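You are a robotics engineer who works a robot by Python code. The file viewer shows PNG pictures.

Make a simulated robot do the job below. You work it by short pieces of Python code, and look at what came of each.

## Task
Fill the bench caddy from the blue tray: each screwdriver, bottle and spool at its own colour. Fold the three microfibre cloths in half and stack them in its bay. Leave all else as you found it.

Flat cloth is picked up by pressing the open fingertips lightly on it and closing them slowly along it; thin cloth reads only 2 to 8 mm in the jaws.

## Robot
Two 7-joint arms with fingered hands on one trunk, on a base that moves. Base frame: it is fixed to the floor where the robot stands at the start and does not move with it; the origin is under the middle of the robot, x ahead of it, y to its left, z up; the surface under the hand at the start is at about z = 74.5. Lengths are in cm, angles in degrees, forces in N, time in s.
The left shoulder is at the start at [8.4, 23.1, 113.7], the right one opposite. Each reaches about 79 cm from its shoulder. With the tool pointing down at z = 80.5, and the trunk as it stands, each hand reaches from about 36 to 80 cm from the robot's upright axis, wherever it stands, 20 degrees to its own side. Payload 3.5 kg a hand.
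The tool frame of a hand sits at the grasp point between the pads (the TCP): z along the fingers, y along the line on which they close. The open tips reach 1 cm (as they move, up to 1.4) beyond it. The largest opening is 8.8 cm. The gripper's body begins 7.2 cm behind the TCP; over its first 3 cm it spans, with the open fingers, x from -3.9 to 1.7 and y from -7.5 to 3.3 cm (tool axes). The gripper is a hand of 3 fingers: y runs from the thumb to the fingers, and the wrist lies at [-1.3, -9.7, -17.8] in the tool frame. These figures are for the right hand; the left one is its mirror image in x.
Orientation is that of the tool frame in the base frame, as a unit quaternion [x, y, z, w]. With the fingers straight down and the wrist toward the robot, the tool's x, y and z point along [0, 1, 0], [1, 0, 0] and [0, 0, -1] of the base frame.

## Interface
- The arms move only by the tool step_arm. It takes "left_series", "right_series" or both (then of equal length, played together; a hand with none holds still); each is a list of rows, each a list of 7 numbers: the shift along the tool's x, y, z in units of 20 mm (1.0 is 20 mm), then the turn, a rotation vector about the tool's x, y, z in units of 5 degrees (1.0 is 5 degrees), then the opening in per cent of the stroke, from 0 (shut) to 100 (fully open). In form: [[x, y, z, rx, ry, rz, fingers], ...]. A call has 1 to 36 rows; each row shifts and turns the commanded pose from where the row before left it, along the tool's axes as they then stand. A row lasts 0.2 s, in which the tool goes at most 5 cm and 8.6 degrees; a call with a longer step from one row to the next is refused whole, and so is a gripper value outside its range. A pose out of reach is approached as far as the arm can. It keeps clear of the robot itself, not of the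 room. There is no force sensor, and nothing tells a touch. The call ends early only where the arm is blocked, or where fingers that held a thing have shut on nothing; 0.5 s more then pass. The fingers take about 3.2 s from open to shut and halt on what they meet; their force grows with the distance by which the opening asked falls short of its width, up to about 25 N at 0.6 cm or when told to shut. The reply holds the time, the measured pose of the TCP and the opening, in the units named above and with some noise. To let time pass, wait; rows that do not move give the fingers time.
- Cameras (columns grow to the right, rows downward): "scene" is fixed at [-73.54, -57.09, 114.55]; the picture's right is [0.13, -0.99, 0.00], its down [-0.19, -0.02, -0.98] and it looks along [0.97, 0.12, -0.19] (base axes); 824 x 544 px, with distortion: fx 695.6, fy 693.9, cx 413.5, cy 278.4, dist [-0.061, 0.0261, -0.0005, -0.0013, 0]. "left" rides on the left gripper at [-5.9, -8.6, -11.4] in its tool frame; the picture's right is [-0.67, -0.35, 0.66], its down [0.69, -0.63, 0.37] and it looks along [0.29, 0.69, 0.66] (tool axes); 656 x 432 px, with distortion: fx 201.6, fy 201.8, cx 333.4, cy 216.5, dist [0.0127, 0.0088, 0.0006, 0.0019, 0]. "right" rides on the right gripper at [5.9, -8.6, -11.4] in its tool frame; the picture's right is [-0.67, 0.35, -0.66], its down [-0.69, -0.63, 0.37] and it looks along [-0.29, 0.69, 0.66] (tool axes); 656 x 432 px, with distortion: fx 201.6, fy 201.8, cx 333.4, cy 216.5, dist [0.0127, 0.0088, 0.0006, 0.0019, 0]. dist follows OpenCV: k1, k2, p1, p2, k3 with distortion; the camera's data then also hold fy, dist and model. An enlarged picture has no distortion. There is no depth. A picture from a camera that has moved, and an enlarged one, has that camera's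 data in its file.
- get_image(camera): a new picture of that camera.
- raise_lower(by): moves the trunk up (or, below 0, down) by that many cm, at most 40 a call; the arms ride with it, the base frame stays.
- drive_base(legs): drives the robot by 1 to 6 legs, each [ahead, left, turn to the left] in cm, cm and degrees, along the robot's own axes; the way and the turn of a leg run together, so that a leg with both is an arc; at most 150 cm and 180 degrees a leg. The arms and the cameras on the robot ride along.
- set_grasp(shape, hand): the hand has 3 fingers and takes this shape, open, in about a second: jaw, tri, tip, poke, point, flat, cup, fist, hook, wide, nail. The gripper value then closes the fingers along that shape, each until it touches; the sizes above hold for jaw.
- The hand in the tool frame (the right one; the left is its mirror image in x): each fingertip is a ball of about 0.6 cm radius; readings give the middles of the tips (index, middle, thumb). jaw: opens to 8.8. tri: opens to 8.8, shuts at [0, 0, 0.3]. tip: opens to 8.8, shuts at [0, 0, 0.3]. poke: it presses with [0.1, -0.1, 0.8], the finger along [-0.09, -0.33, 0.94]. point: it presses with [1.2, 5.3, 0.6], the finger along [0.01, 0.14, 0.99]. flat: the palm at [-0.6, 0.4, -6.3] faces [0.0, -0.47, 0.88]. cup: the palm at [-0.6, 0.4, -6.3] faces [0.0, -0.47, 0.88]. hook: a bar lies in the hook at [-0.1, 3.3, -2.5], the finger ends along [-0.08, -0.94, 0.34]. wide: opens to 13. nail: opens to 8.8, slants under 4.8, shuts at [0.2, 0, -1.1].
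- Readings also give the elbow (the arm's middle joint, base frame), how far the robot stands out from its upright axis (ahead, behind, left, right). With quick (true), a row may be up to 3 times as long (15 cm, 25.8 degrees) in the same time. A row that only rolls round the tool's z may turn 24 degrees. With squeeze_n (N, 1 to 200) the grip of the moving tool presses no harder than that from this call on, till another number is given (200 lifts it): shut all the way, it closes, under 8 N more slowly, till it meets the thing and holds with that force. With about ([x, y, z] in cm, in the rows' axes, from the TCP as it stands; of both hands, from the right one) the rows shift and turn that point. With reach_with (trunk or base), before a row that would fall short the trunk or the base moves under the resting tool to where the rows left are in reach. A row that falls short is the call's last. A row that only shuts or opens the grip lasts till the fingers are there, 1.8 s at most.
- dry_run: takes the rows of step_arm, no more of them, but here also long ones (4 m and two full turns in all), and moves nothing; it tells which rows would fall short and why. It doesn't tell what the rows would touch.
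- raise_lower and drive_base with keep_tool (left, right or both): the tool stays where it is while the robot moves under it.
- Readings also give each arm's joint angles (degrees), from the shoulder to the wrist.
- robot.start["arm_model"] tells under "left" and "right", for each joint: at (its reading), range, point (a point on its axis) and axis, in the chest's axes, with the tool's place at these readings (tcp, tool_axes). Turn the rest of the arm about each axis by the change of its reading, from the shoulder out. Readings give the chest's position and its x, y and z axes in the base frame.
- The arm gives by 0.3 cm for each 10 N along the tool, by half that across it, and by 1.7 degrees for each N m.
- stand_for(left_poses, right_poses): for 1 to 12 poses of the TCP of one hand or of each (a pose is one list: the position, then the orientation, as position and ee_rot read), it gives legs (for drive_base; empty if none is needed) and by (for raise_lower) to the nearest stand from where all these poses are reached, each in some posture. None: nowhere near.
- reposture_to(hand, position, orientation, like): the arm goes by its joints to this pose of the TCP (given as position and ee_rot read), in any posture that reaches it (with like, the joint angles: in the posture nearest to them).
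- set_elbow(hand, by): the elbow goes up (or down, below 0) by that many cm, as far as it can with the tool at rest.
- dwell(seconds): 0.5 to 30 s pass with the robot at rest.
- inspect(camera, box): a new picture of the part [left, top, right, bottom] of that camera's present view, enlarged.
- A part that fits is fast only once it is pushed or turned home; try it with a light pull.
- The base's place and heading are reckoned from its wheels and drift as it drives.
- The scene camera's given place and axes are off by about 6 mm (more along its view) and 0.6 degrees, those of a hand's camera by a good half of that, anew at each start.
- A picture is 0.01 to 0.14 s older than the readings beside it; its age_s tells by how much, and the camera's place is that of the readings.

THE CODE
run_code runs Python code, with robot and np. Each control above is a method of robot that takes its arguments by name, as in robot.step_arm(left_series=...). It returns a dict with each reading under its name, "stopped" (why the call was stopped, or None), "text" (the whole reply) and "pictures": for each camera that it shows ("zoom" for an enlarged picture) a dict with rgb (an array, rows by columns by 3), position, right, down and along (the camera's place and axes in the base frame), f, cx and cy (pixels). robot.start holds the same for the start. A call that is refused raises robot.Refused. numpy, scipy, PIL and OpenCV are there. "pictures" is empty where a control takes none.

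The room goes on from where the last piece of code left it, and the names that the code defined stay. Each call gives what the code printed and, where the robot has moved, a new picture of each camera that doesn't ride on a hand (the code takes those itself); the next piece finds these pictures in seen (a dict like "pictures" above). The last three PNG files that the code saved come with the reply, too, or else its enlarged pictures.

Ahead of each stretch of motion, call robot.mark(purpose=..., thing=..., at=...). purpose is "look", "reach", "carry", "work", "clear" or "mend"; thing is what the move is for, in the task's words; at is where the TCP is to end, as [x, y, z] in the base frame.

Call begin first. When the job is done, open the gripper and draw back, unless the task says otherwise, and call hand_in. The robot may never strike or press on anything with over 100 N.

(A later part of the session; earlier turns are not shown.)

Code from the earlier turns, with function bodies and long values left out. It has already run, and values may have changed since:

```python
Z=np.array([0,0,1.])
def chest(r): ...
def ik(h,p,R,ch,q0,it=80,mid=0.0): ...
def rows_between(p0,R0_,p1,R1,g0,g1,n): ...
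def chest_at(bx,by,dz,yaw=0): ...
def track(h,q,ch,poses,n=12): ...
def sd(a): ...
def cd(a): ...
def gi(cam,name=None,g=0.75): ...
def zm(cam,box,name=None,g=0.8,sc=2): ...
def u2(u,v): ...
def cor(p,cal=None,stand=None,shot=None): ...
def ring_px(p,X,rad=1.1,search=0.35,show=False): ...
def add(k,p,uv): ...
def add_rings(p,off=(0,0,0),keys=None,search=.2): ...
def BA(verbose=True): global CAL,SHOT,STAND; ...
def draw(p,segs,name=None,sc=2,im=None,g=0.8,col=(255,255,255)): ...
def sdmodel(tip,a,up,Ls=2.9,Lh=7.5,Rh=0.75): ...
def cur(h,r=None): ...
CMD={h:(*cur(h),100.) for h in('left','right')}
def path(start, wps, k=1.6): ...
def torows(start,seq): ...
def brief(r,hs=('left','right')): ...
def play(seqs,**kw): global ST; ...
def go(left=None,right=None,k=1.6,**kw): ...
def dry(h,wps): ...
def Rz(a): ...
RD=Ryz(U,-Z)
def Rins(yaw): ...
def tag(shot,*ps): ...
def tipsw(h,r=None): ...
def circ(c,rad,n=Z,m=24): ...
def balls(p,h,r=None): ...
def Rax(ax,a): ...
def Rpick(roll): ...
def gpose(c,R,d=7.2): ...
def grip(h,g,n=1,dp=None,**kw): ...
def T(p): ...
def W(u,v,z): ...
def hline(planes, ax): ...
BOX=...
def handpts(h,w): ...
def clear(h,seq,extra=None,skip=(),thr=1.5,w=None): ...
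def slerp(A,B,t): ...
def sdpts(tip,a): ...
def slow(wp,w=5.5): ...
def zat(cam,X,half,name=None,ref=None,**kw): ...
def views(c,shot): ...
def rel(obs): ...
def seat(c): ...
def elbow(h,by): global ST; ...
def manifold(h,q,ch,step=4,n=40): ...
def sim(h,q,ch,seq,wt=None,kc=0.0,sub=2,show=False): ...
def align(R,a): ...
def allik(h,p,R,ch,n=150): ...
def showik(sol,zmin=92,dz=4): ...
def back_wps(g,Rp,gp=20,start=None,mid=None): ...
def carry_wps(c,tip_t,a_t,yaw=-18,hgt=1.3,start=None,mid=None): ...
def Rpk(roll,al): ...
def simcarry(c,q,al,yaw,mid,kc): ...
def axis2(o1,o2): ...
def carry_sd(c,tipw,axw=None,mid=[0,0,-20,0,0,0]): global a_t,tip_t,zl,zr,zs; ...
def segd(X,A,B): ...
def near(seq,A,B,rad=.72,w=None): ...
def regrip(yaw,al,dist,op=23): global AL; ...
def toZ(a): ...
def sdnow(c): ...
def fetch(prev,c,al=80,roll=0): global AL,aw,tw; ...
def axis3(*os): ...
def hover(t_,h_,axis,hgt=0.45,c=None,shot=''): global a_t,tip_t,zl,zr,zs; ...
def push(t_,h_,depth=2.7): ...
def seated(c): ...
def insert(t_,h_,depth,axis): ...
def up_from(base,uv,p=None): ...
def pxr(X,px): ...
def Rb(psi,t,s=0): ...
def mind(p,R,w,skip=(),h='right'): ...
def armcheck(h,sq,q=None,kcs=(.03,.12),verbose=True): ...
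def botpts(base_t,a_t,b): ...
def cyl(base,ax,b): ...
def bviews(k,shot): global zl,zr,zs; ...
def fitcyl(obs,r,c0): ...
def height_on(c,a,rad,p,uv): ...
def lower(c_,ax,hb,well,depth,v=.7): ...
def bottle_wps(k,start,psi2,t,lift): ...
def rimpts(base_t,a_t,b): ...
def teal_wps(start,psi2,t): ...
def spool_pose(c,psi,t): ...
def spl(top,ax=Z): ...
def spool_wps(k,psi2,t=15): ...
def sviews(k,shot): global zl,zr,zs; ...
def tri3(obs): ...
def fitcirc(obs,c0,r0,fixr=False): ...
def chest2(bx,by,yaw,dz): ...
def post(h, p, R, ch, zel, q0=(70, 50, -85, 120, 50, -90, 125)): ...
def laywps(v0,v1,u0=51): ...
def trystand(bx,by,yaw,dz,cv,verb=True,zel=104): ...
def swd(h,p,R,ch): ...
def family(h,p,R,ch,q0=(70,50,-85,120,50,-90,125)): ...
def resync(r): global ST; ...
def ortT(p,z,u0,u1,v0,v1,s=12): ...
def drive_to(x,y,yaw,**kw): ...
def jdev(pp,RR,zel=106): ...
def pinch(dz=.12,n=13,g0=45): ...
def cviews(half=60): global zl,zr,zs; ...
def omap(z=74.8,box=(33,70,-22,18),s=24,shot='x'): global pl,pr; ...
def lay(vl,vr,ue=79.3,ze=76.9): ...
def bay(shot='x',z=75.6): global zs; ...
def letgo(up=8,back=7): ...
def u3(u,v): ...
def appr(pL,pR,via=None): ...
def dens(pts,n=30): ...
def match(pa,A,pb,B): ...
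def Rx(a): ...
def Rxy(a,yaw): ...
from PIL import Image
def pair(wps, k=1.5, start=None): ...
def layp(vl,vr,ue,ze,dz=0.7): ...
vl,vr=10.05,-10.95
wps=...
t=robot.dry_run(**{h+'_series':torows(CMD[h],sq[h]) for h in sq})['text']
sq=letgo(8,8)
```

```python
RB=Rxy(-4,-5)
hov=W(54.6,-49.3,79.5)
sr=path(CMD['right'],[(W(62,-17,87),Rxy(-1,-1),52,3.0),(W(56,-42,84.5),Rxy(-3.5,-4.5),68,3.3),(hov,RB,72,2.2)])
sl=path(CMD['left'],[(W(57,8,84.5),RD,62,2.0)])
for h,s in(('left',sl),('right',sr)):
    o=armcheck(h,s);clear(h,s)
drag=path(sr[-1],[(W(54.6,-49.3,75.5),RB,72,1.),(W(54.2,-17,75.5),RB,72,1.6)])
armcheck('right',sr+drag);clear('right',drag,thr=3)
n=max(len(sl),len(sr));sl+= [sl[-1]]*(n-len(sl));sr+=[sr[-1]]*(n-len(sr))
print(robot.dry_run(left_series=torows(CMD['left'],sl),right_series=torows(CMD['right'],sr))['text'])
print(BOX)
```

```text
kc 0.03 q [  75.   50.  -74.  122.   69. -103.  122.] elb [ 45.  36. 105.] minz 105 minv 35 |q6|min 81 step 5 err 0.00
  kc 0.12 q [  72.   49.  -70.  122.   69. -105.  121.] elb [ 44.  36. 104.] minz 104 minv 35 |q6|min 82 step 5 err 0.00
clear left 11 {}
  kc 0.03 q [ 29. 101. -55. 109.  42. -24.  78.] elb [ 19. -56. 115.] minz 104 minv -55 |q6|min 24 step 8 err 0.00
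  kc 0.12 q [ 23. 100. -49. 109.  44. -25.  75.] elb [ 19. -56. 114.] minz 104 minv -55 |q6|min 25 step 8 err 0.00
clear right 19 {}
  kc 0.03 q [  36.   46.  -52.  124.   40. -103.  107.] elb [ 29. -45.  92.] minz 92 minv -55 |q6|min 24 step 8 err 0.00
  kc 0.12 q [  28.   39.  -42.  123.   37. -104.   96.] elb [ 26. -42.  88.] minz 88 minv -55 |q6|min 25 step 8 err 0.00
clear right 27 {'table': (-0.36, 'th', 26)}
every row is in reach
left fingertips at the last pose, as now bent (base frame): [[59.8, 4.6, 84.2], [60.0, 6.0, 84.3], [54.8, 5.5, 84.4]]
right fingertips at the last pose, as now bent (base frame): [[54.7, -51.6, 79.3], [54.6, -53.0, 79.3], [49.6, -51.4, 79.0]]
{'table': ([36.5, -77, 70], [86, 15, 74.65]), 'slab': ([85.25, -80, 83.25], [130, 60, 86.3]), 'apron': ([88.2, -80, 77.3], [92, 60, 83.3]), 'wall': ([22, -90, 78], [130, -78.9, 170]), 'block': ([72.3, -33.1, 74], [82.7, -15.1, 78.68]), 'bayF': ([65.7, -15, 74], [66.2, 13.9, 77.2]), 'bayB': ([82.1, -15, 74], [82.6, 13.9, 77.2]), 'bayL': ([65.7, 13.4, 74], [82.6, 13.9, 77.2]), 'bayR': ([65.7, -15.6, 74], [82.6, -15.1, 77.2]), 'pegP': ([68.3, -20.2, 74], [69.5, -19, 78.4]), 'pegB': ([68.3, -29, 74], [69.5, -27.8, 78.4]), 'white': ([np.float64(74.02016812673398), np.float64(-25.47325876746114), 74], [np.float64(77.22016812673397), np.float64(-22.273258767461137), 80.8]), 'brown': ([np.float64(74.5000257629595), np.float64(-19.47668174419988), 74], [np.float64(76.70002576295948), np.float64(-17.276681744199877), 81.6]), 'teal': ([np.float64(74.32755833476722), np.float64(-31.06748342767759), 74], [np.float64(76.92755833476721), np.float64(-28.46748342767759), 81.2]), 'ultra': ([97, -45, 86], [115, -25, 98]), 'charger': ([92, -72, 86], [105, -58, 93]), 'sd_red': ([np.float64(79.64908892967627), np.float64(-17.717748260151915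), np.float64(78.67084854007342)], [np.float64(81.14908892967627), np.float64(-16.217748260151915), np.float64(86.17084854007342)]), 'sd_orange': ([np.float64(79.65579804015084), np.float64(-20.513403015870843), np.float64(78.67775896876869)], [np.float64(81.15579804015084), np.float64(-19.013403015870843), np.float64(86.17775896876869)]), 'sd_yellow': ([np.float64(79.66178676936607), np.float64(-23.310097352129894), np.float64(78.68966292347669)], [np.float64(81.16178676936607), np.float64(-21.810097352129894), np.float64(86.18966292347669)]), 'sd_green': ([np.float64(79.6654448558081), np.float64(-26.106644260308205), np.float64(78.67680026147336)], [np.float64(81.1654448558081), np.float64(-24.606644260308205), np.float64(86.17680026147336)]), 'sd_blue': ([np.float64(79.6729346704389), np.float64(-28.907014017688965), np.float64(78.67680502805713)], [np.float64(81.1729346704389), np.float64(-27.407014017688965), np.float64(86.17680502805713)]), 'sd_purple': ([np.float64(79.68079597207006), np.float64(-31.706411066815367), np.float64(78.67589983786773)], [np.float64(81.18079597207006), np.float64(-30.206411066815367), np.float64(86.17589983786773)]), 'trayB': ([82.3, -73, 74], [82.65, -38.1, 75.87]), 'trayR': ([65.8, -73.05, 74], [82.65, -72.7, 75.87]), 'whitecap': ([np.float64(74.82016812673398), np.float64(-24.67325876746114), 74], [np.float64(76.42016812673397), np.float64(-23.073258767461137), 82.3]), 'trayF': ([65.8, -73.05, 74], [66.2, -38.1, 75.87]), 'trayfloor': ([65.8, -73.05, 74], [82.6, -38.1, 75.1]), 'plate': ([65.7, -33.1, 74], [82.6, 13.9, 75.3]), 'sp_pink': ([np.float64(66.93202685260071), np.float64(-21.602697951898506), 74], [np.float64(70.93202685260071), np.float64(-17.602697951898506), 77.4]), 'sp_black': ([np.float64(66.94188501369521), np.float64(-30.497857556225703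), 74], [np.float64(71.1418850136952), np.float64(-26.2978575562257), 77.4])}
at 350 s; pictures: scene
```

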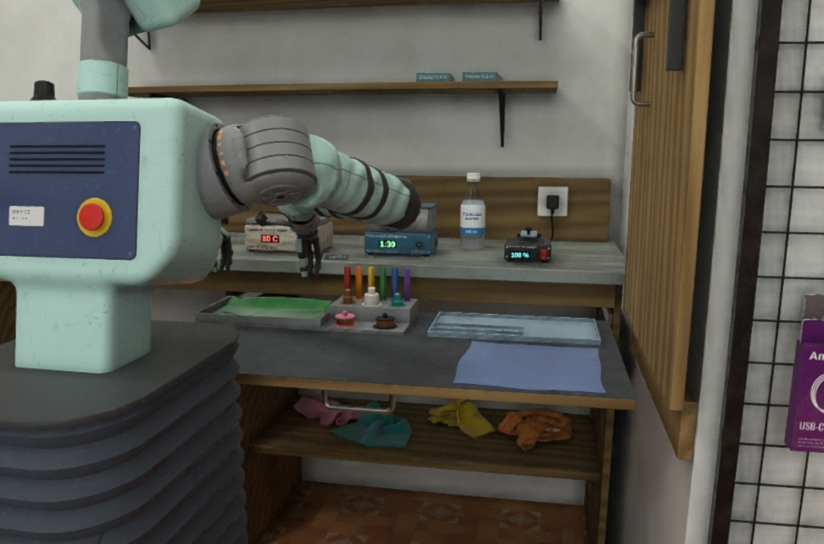

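```python
RB=Rxy(-4,-10)
hov=W(54.6,-49.6,79.5)
sr=path(CMD['right'],[(W(62,-17,87),Rxy(-1,-2),52,3.0),(W(56,-42,84.5),Rxy(-3.5,-9),68,3.3),(hov,RB,72,2.2)])
sl=path(CMD['left'],[(W(57,7,84.5),RD,62,1.4)])
armcheck('right',sr)
robot.mark(purpose='reach',thing='blue microfibre cloth',at=list(hov))
r=play({'left':sl,'right':sr})
pr=gi('right','b.png');pr['cam']='right';tag('Rb1',pr)
Image.fromarray(ortT(pr,74.8,34,70,-78,-38,28)).save('a.png')
zb=zat('scene',[W(36,-45,75),W(66,-45,75),W(36,-75,75),W(66,-75,78)],40,'c.png')
```

```text
kc 0.03 q [ 29. 101. -55. 110.  40. -29.  86.] elb [ 19. -56. 115.] minz 104 minv -55 |q6|min 29 step 8 err 0.00
  kc 0.12 q [ 23. 100. -48. 110.  42. -30.  83.] elb [ 19. -56. 114.] minz 104 minv -55 |q6|min 30 step 8 err 0.00
t=354.7 stopped=None
 left p=[57.3   4.23 84.56] err=[ 0.03 -0.07  0.06] rot=[ 0.24  0.08 -0.21] w=5.36 q=[  78.   49.  -76.  121.   69. -102.  124.] elbow=[45.2, 34.5, 106.2]
 right p=[ 52.13 -52.01  79.42] err=[-0.07  0.11 -0.08] rot=[-0.06 -0.07  0.28] w=6.53 q=[ 29. 100. -55. 110.  39. -30.  87.] elbow=[19.0, -55.8, 114.6] 
 chest [11.74, -2.04, 111.42]
at 355 s; pictures: scene, b.png, a.png, c.png
```

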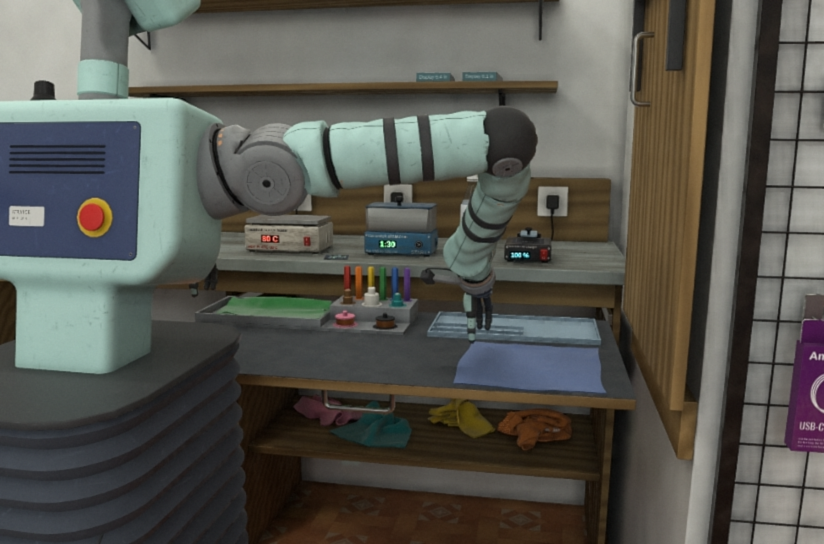

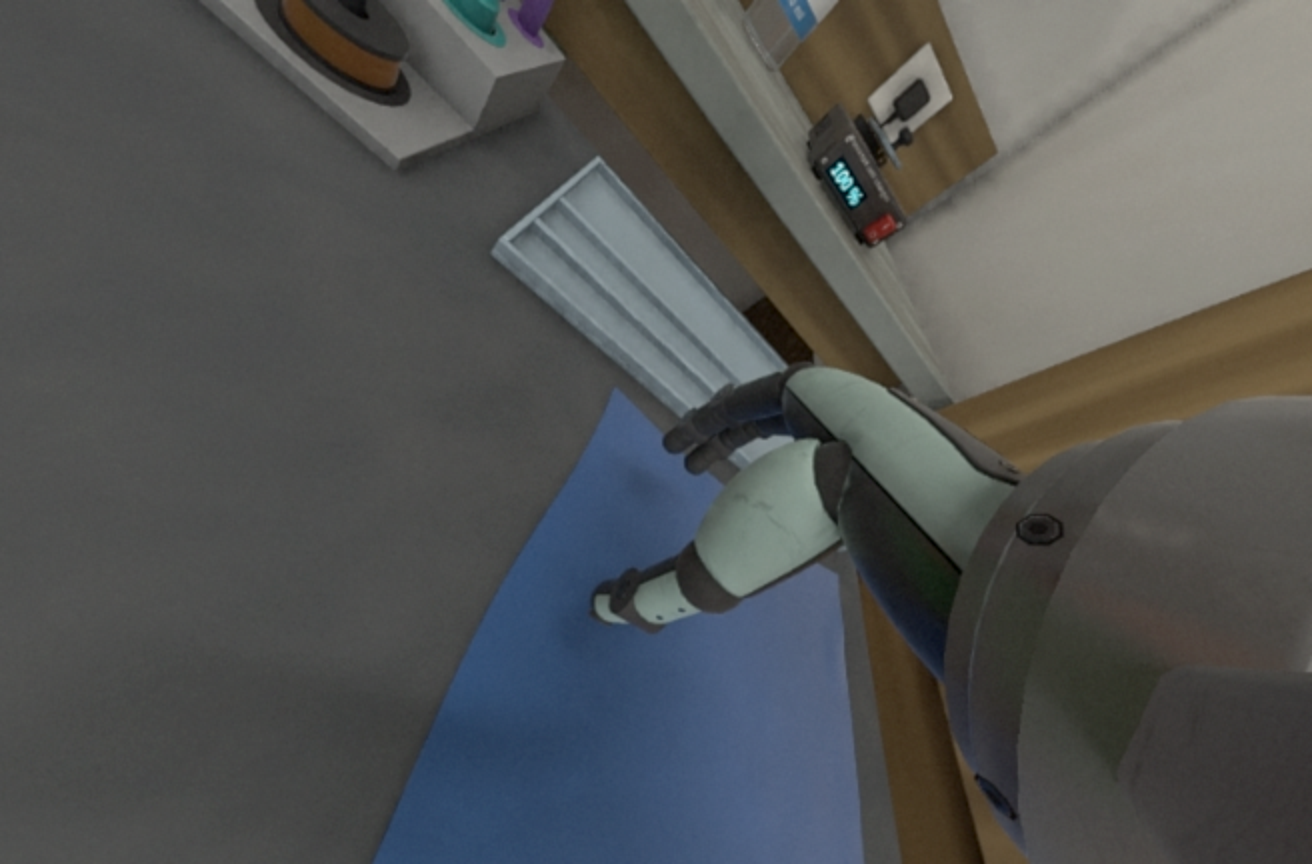

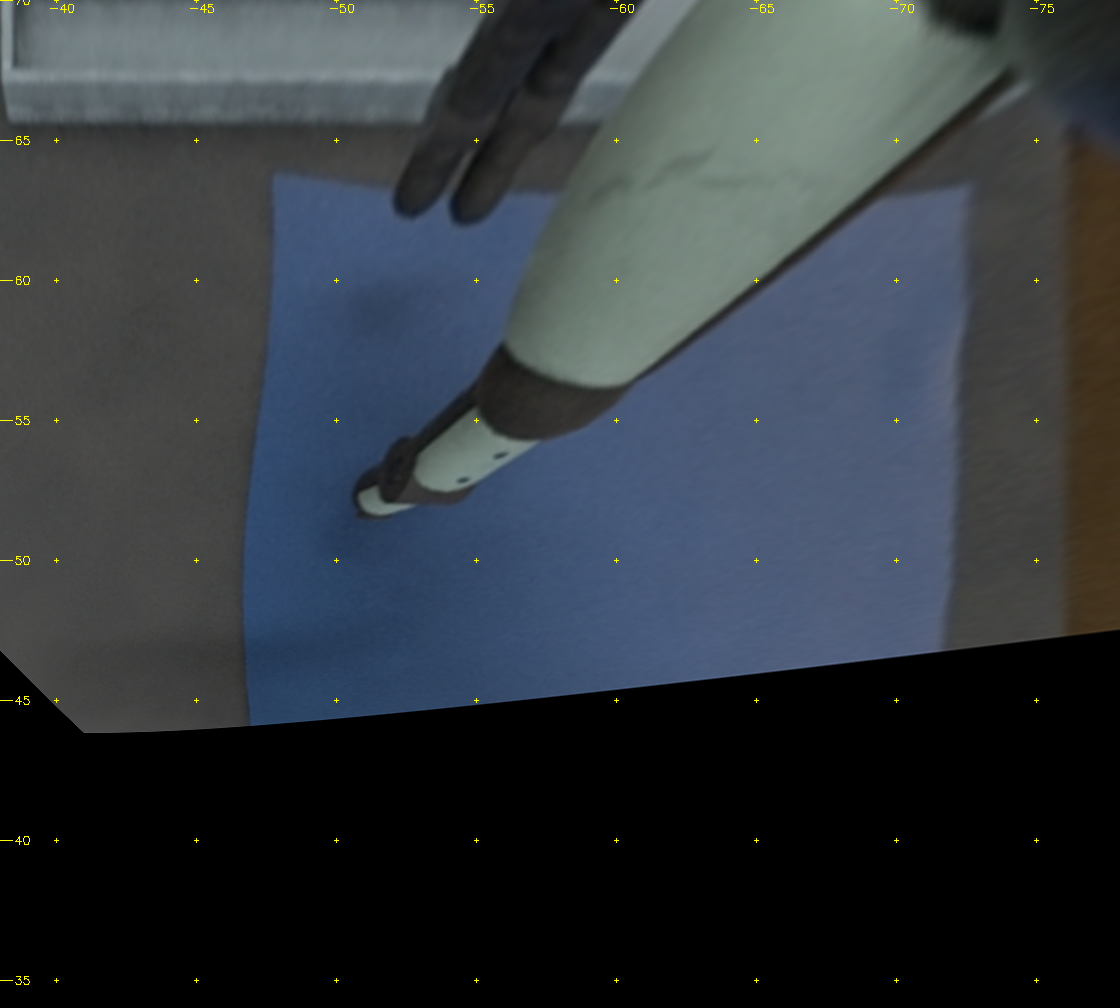

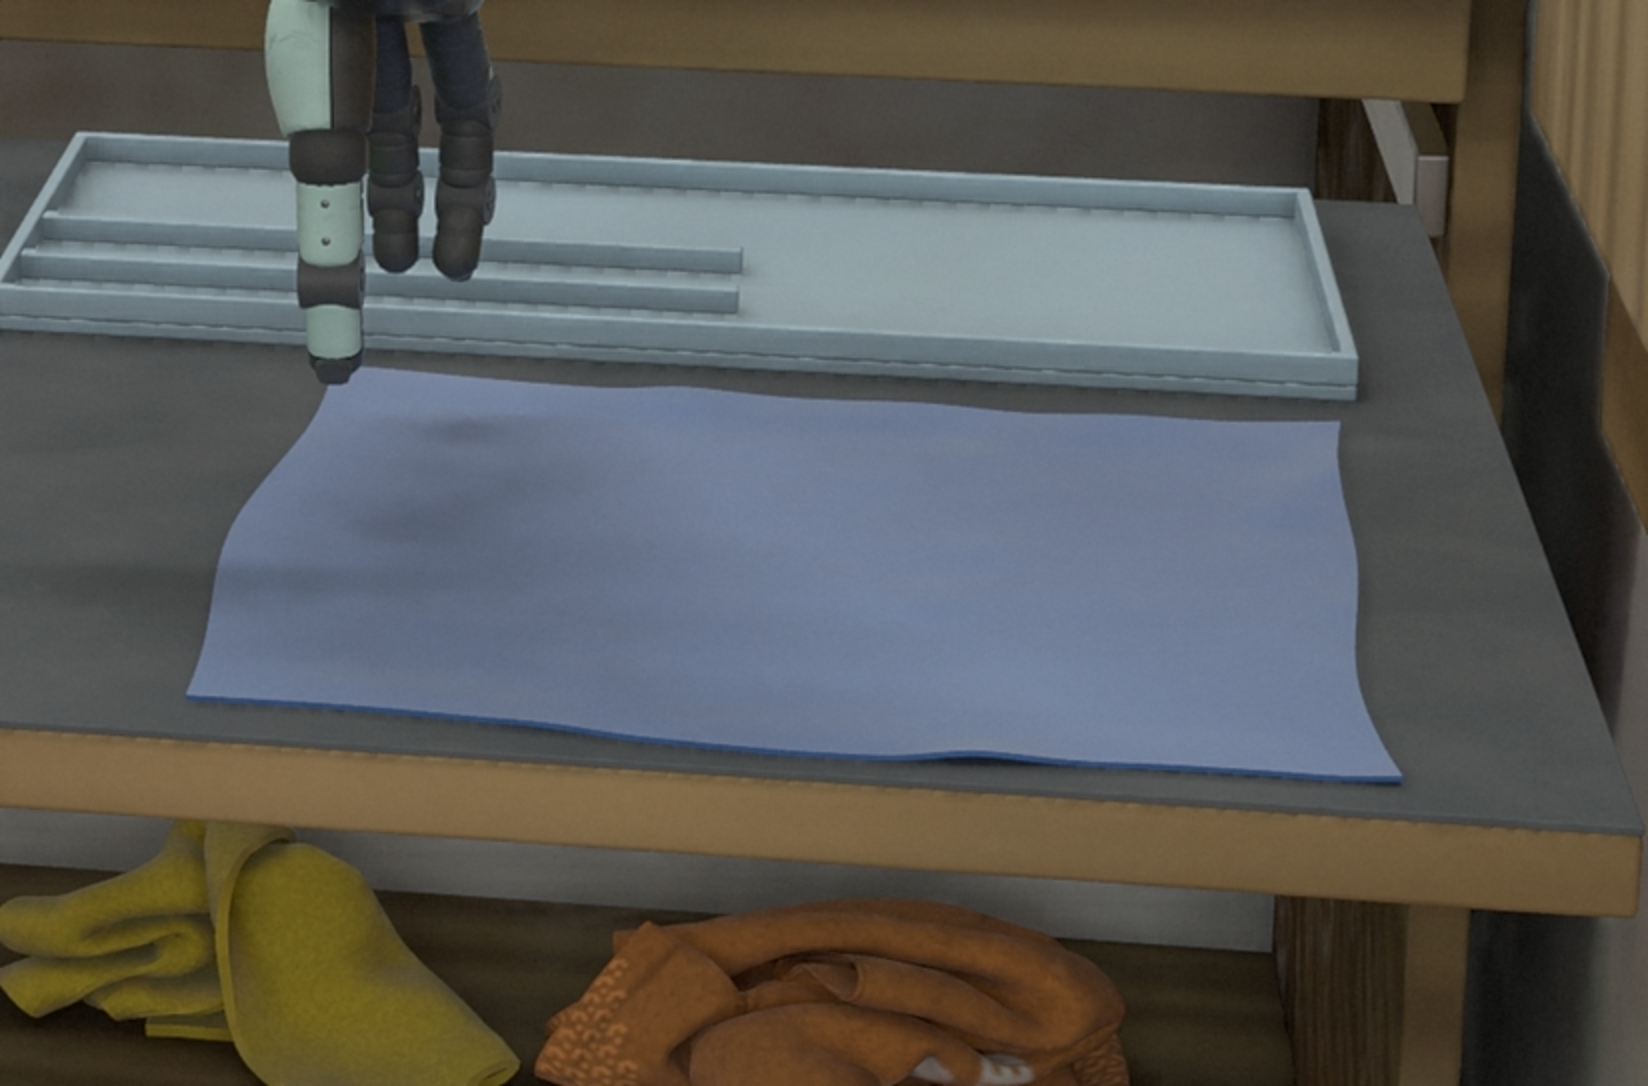

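```python
a=W(54.65,-49.6,75.62)
robot.mark(purpose='work',thing='blue microfibre cloth',at=list(W(54.55,-17.5,75.62)))
s0=path(CMD['right'],[(a+Z*.5,RB,72,1.1)],k=1.0)+[(a+Z*.18,RB,72),(a,RB,72)]
s1=path(s0[-1],[(W(54.6,-40,75.62),RB,72,1.3)],k=1.3)
r=play({'right':s0+s1},squeeze_n=25)
print([T(x) for x in tipsw('right')], r['right_fingertips'])
pr=gi('right','b.png');pr['cam']='right';tag('Rb2',pr)
Image.fromarray(ortT(pr,74.8,34,70,-70,-30,24)).save('a.png')
zb=zat('scene',[W(36,-35,75),W(66,-35,75),W(36,-68,75),W(66,-68,78)],40,'c.png')
```

```text
t=358.4 stopped=None
 right p=[ 52.59 -42.55  75.83] err=[-0.06 -0.02  0.21] rot=[-0.29  0.2   0.59] w=6.49 q=[ 30.  87. -54. 118.  35. -53.  98.] elbow=[21.5, -55.6, 108.0] 
 chest [11.71, -2.04, 111.33]
[array([ 58.34, -40.2 ,  75.71]), array([ 58.14, -41.7 ,  75.67]), array([ 50.78, -39.44,  75.29])] [[0.44, 3.76, 0.37], [-1.07, 3.81, 0.42], [-0.04, -3.83, 0.28]]
at 358 s; pictures: scene, b.png, a.png, c.png
```

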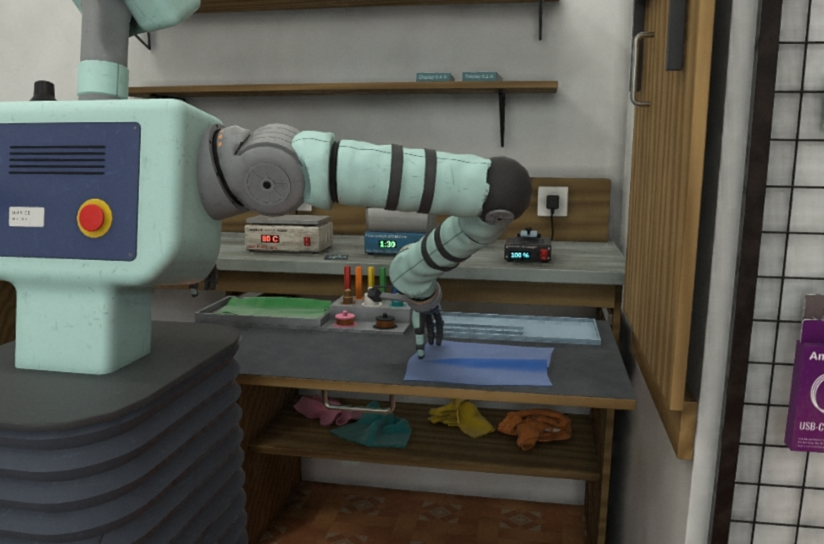

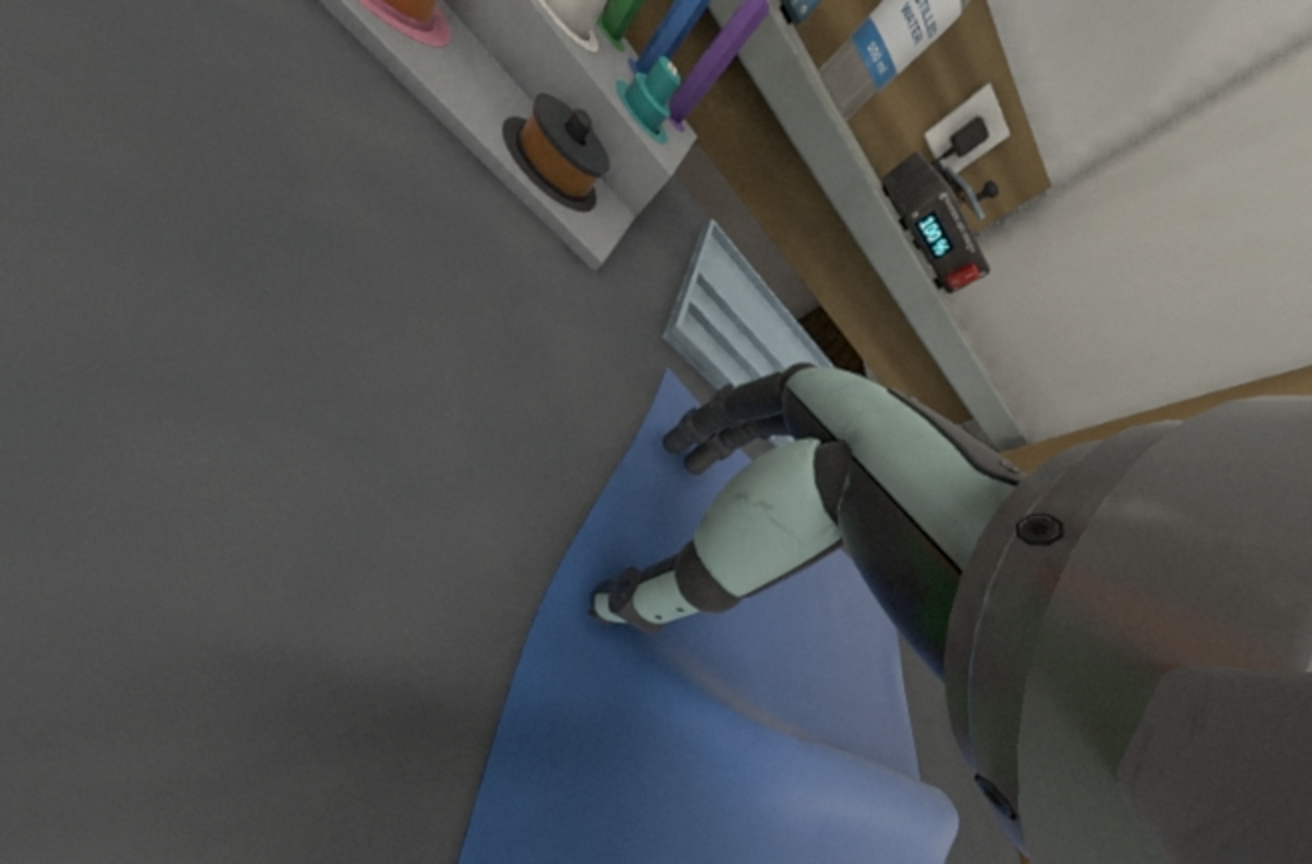

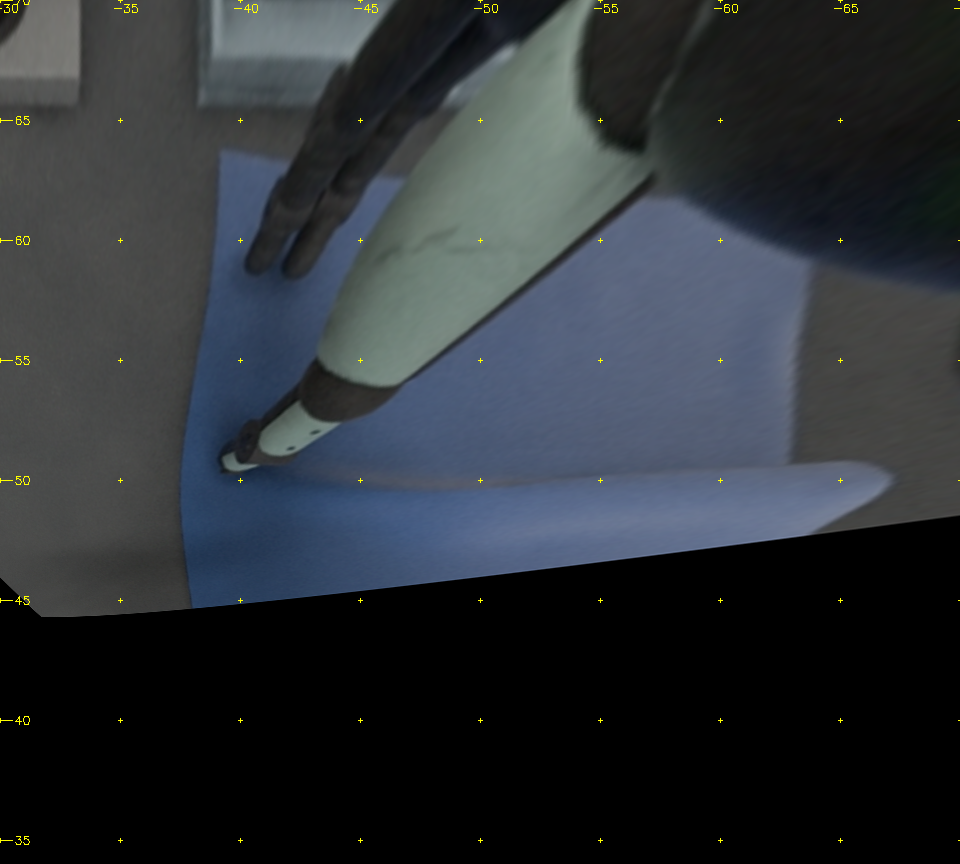

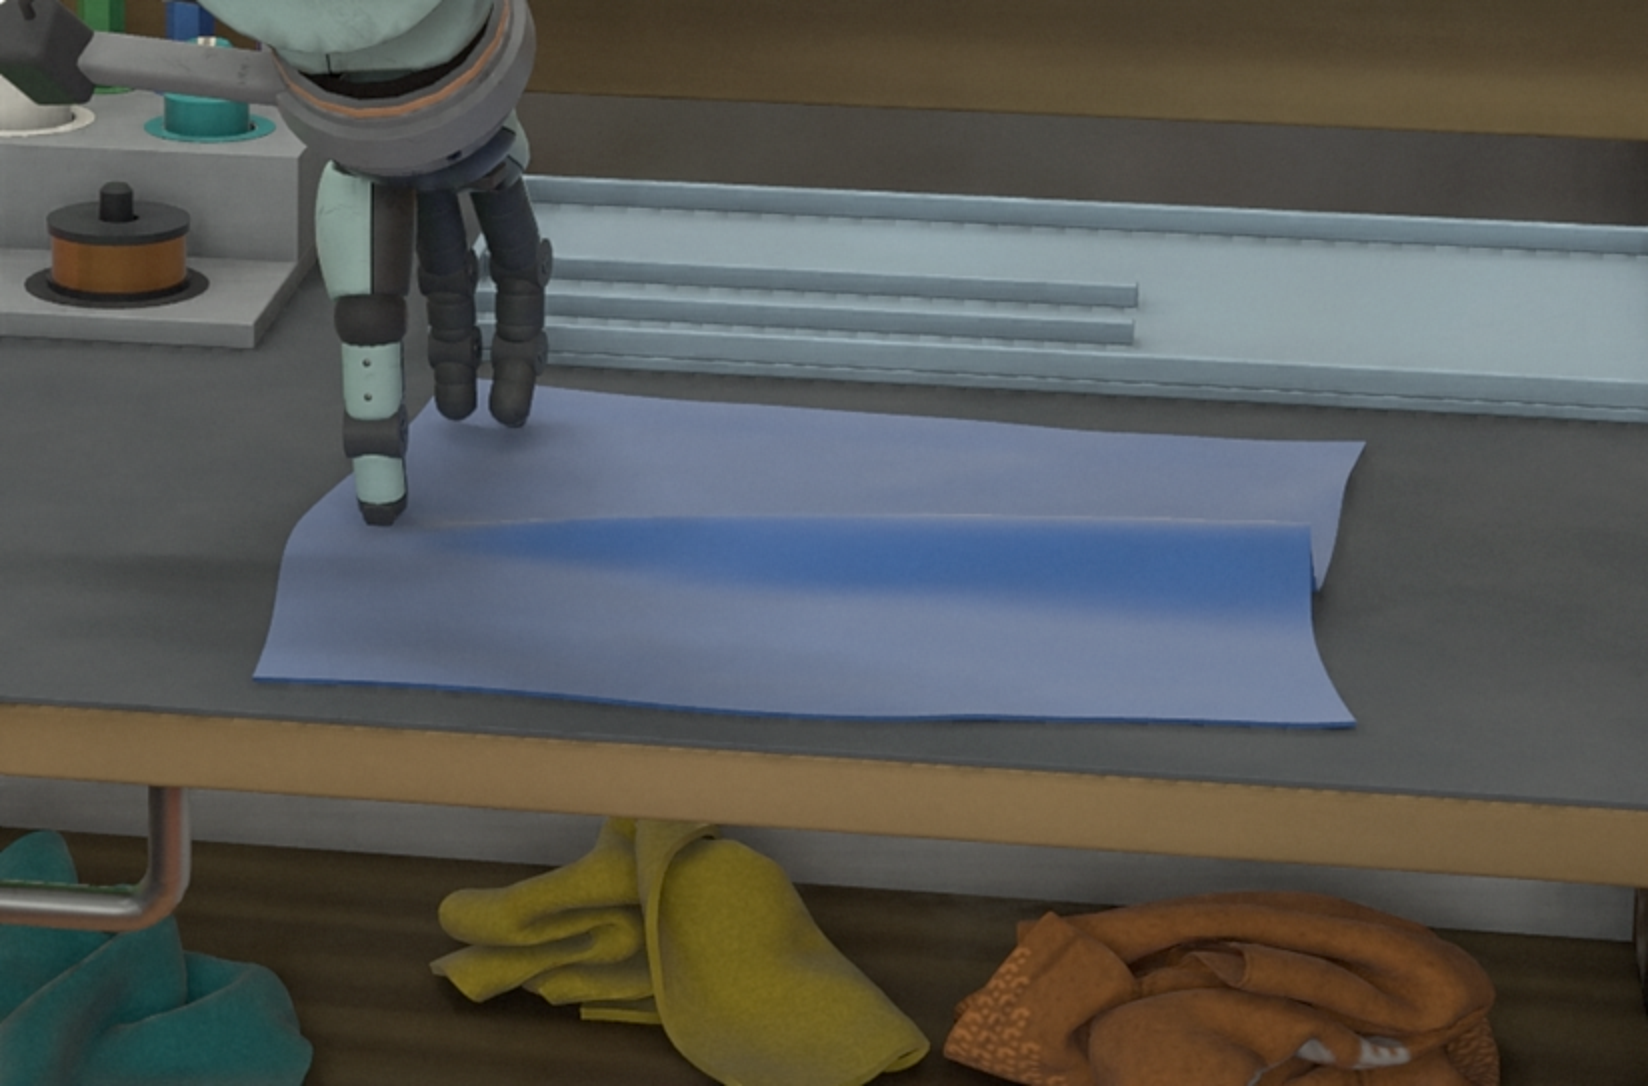

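```python
RC=Rxy(-0.8,-10); a=W(50.8,-40.8,75.36)
robot.mark(purpose='work',thing='blue microfibre cloth',at=list(W(51.2,-17.8,75.36)))
p0,R0,_=CMD['right']
s0=[(p0+Z*.5,R0,77)]
s0+=path(s0[-1],[(p0*.7+a*.3+Z*1.25,Rxy(-3,-10),85),(a+Z*1.2,RC,99),(a+Z*.5,RC,100,.6)],k=.9)+[(a+Z*.2,RC,100),(a,RC,100)]
s1=path(s0[-1],[(W(50.95,-33,75.36),RC,100,1.2)],k=1.3)
r=play({'right':s0+s1},squeeze_n=25)
print([T(x) for x in tipsw('right')], r['right_fingertips'])
omap(74.8,(34,70,-62,-24),20,'b3')
zb=zat('scene',[W(36,-27,75),W(66,-27,75),W(36,-60,75),W(66,-60,78)],40,'c.png')
```

```text
t=362.4 stopped=None
 right p=[ 49.32 -35.34  75.49] err=[-0.01  0.03  0.13] rot=[-0.52 -0.37 -0.05] w=7.65 q=[ 32.  80. -56. 129.  38. -72. 108.] elbow=[22.7, -54.7, 104.9] 
 chest [11.67, -2.02, 111.46]
[array([ 55.84, -33.35,  75.3 ]), array([ 55.66, -34.76,  75.33]), array([ 46.53, -32.09,  75.25])] [[0.48, 4.89, 0.29], [-0.94, 4.96, 0.28], [0.1, -4.49, 0.14]]
at 364 s; pictures: scene, a.png, c.png
```

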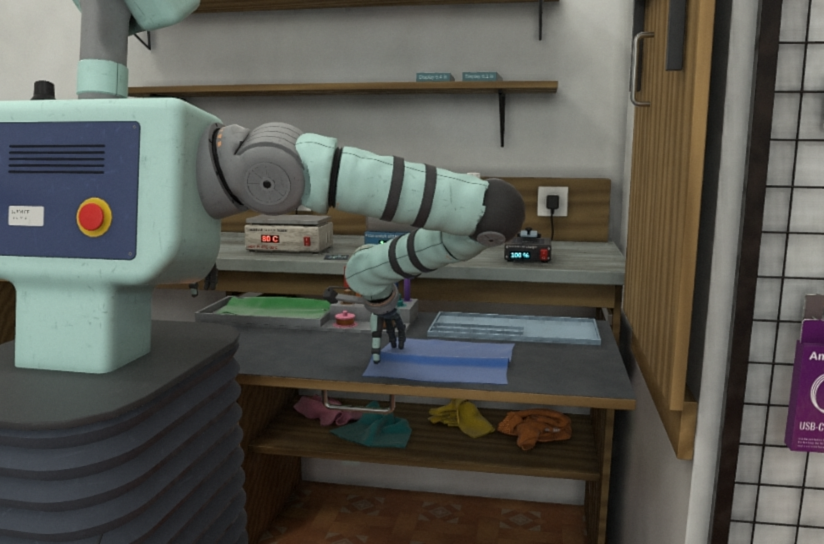

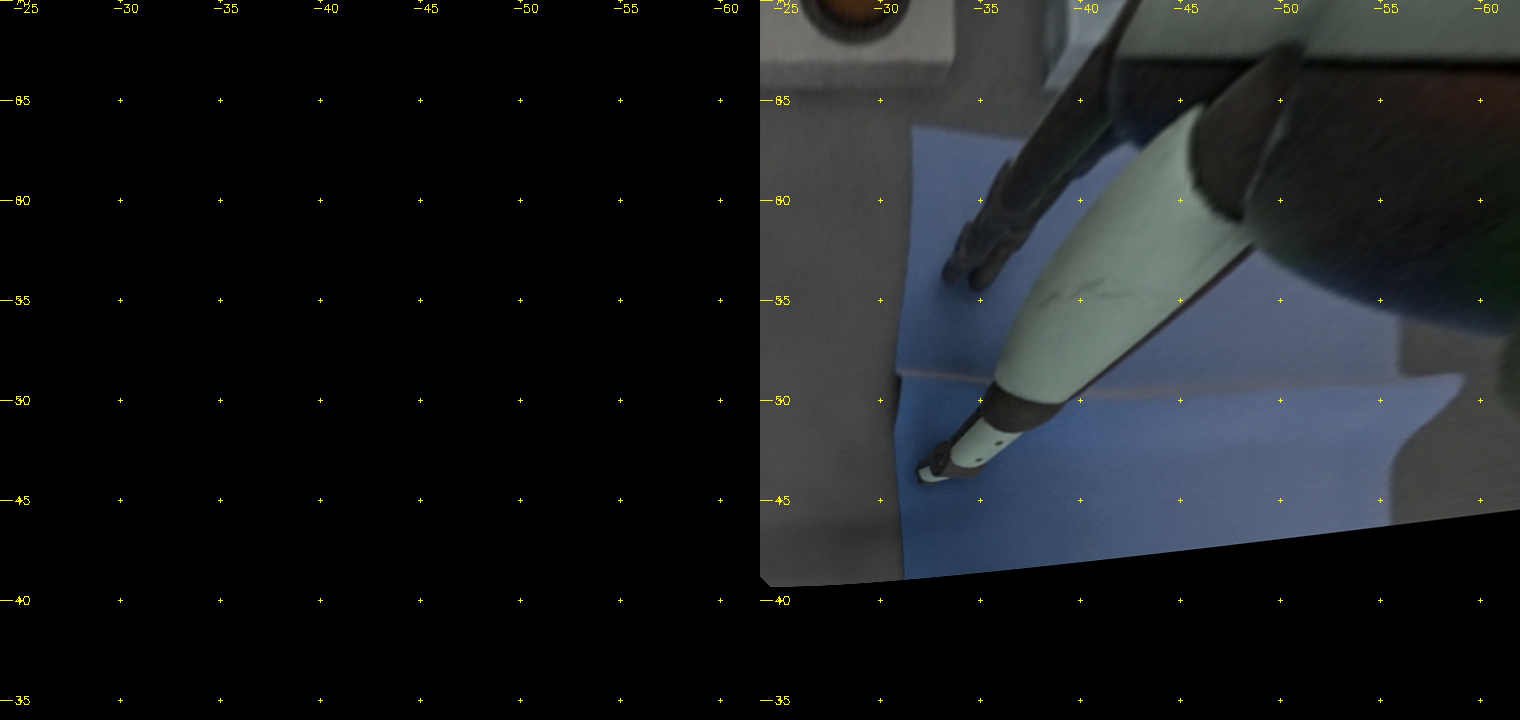

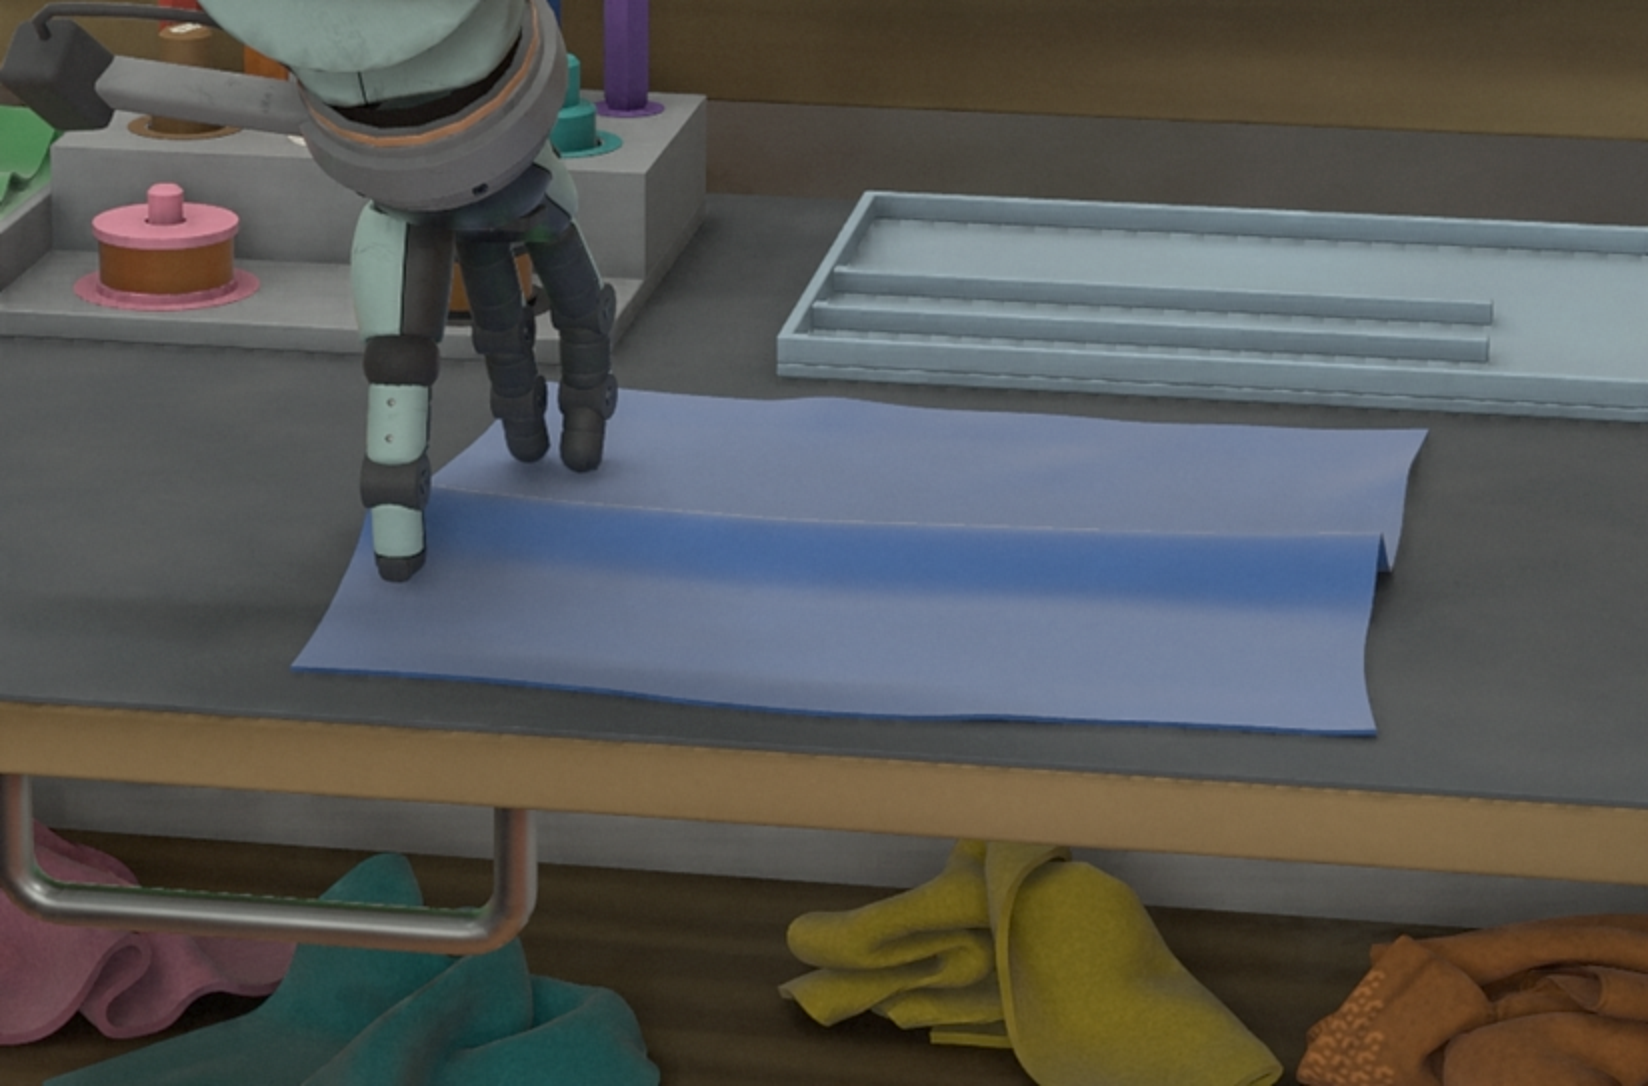

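```python
for v in(-17,-19,-21,-23):
  for yaw in(0,-10):
    Rr=Rxy(-1,yaw)
    s=path(CMD['left'],[(W(51.5,v+3,81),Rr,62,3.0),(W(51,v,75.5),Rr,62,1.5),(W(52,v+1,89),Rr,0,2)])
    print(v,yaw);o=armcheck('left',s[:len(s)-9],kcs=(.03,));
    Q=armcheck('left',s,kcs=(.03,),verbose=False)[0][0];print('   min',Q.min(0).round(),'max',Q.max(0).round())
print([j['range'] for j in robot.start['arm_model']['left']['joints']] if 'joints' in robot.start['arm_model']['left'] else robot.start['arm_model']['left'])
```

```text
-17 0
  kc 0.03 q [  81.    2.  -81.   86.   68. -115.  139.] elb [ 44.  11. 100.] minz 99 minv 13 |q6|min 102 step 6 err 0.00
   min [  77.    0.  -84.   83.   64. -127.  124.] max [  90.   48.  -72.  121.   84. -102.  144.]
-17 -10
  kc 0.03 q [  79.    5.  -80.   90.   62. -107.  126.] elb [ 45.  13. 100.] minz 99 minv 15 |q6|min 102 step 5 err 0.00
   min [  77.    4.  -84.   87.   58. -120.  124.] max [  88.   48.  -70.  121.   78. -102.  131.]
-19 0
  kc 0.03 q [  82.   -2.  -81.   81.   67. -112.  137.] elb [ 44.   9. 100.] minz 99 minv 11 |q6|min 102 step 6 err 0.00
   min [  77.   -4.  -84.   78.   64. -126.  124.] max [  91.   48.  -71.  121.   83. -102.  142.]
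-19 -10
  kc 0.03 q [  80.    1.  -80.   85.   61. -105.  125.] elb [ 44.  11. 100.] minz 99 minv 13 |q6|min 101 step 5 err 0.00
   min [  77.   -0.  -84.   82.   58. -118.  124.] max [  88.   48.  -70.  121.   77. -101.  131.]
-21 0
  kc 0.03 q [  83.   -6.  -80.   75.   66. -110.  135.] elb [ 43.   7. 101.] minz 100 minv 9 |q6|min 102 step 6 err 0.00
   min [  77.   -8.  -84.   72.   63. -125.  124.] max [  92.   48.  -71.  121.   81. -102.  140.]
-21 -10
  kc 0.03 q [  82.   -3.  -80.   79.   61. -103.  124.] elb [ 43.   9. 100.] minz 99 minv 11 |q6|min 99 step 5 err 0.00
   min [  77.   -4.  -83.   76.   58. -117.  123.] max [ 89.  48. -70. 121.  76. -99. 131.]
-23 0
  kc 0.03 q [  84.  -10.  -80.   69.   66. -108.  133.] elb [ 42.   5. 101.] minz 100 minv 7 |q6|min 102 step 6 err 0.00
   min [  77.  -12.  -84.   65.   63. -123.  124.] max [  92.   48.  -70.  121.   79. -102.  139.]
-23 -10
  kc 0.03 q [  83.   -7.  -79.   74.   61. -101.  122.] elb [ 43.   7. 101.] minz 100 minv 8 |q6|min 97 step 6 err 0.00
   min [  77.   -8.  -83.   70.   58. -115.  121.] max [ 91.  48. -69. 121.  74. -97. 131.]
{'at': [125.9, 39.89, -73.62, 101.52, 120.03, -112.44, 126.06], 'range': [[-66.0, 170.0], [-23.0, 147.0], [-147.0, 147.0], [2.0, 144.0], [-164.0, 164.0], [-164.0, 164.0], [-172.0, 172.0]], 'point': [[3.68, 17.46, 0.05], [5.29, 23.27, 3.07], [12.03, 25.16, 8.78], [28.13, 26.76, 22.6], [30.15, 17.65, 24.81], [29.81, -1.78, 25.52], [33.87, -1.78, 21.8]], 'axis': [[0.0006, -0.9558, -0.2942], [-0.5886, -0.2381, 0.7726], [-0.7456, -0.2095, -0.6326], [0.6528, -0.0389, -0.7565], [0.0177, 0.9992, -0.0362], [-0.8418, 0.509, -0.1797], [-0.7375, 0.0014, 0.6754]], 'slides': [False, False, False, False, False, False, False], 'tcp': [42.58, -3.08, 9.8], 'tool_axes': [[-0.0004, 1.0, -0.0025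], [0.9832, 0.0008, 0.1825], [0.1825, -0.0023, -0.9832]]}
at 364 s; pictures: none, as the robot has not moved
```

```python
for v in(-21,-23):
    Rl=Rxy(-1,0);Rr=Rxy(-1,0)
    L=[(W(51.5,v+8,81),Rl,62),(W(51,v,78),Rl,62),(W(51,v,75.5),Rl,62),(W(51,v,81),Rl,0),(W(52.5,v+2,89.5),Rl,0),(W(54.5,8,89.5),Rl,0)]
    Rr_=[(W(50.5,v-18,80),Rr,62),(W(50.5,v-21,78),Rr,62),(W(50.5,v-21,75.5),Rr,62),(W(50.5,v-21,81),Rr,0),(W(52.5,v-19,89.5),Rr,0),(W(54.5,-13,89.5),Rr,0)]
    print(v,robot.dry_run(left_series=torows(CMD['left'],L),right_series=torows(CMD['right'],Rr_))['text'][:400])
    s=path(CMD['right'],[(W(51,-24,75.4),RC,100,2),(W(51,-26,80),RC,80,2)]+[(p,R,g,2.) for p,R,g in Rr_]);armcheck('right',s)
```

```text
-21 every row is in reach
left fingertips at the last pose, as now bent (base frame): [[58.2, 4.7, 89.2], [58.1, 6.2, 89.3], [51.6, 5.5, 89.3]]
right fingertips at the last pose, as now bent (base frame): [[58.7, -15.2, 89.3], [58.7, -16.6, 89.2], [49.2, -15.1, 89.2]]
  kc 0.03 q [  67.   53.  -57.  132.   79. -118.  123.] elb [ 39. -44. 104.] minz 98 minv -55 |q6|min 36 step 8 err 0.00
  kc 0.12 q [  66.   53.  -57.  132.   79. -119.  123.] elb [ 39. -44. 103.] minz 97 minv -55 |q6|min 38 step 9 err 0.00
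-23 every row is in reach
left fingertips at the last pose, as now bent (base frame): [[58.2, 4.7, 89.2], [58.1, 6.2, 89.3], [51.6, 5.5, 89.3]]
right fingertips at the last pose, as now bent (base frame): [[58.7, -15.2, 89.3], [58.7, -16.6, 89.2], [49.2, -15.1, 89.2]]
  kc 0.03 q [  66.   53.  -57.  132.   79. -119.  123.] elb [ 39. -44. 103.] minz 98 minv -55 |q6|min 30 step 8 err 0.00
  kc 0.12 q [  66.   53.  -57.  132.   79. -119.  123.] elb [ 39. -44. 103.] minz 97 minv -55 |q6|min 32 step 10 err 0.00
at 366 s; pictures: scene
```

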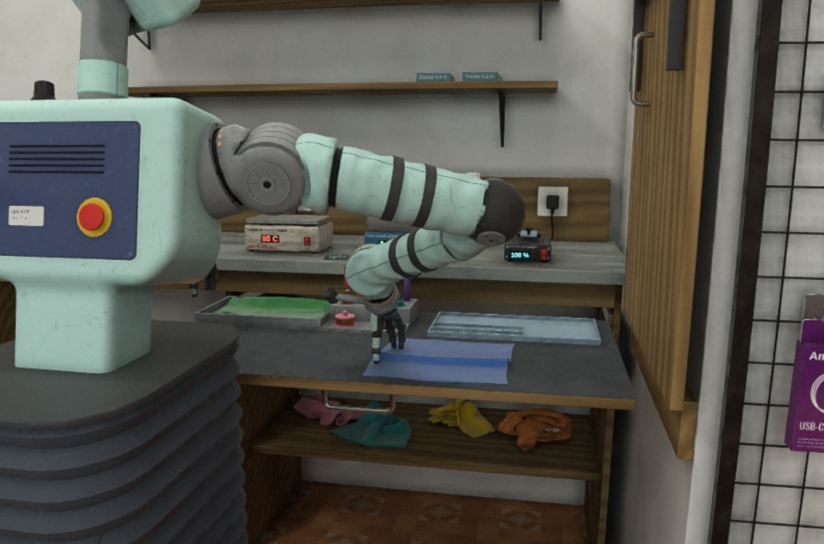

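```python
b=W(51.1,-21.7,75.38)
robot.mark(purpose='work',thing='blue microfibre cloth',at=list(b))
s1=path(CMD['right'],[(b,RC,100,1.9)],k=1.3)
r=play({'right':s1},squeeze_n=25)
print([T(x) for x in tipsw('right')], r['right_fingertips'])
omap(74.8,(34,70,-50,-12),20,'b4')
zb=zat('scene',[W(36,-16,75),W(66,-16,75),W(36,-49,75),W(66,-49,78)],40,'c.png')
```

```text
t=368.5 stopped=None
 right p=[ 49.93 -23.99  75.48] err=[-0.09  0.1   0.1 ] rot=[-0.52 -0.37 -0.05] w=7.65 q=[  38.   58.  -59.  130.   45. -102.  119.] elbow=[28.4, -49.1, 96.3] 
 chest [11.67, -1.99, 111.5]
[array([ 55.91, -21.99,  75.29]), array([ 55.85, -23.31,  75.18]), array([ 46.61, -20.73,  75.24])] [[0.48, 4.89, 0.29], [-0.83, 5.06, 0.42], [0.1, -4.49, 0.14]]
at 370 s; pictures: scene, a.png, c.png
```

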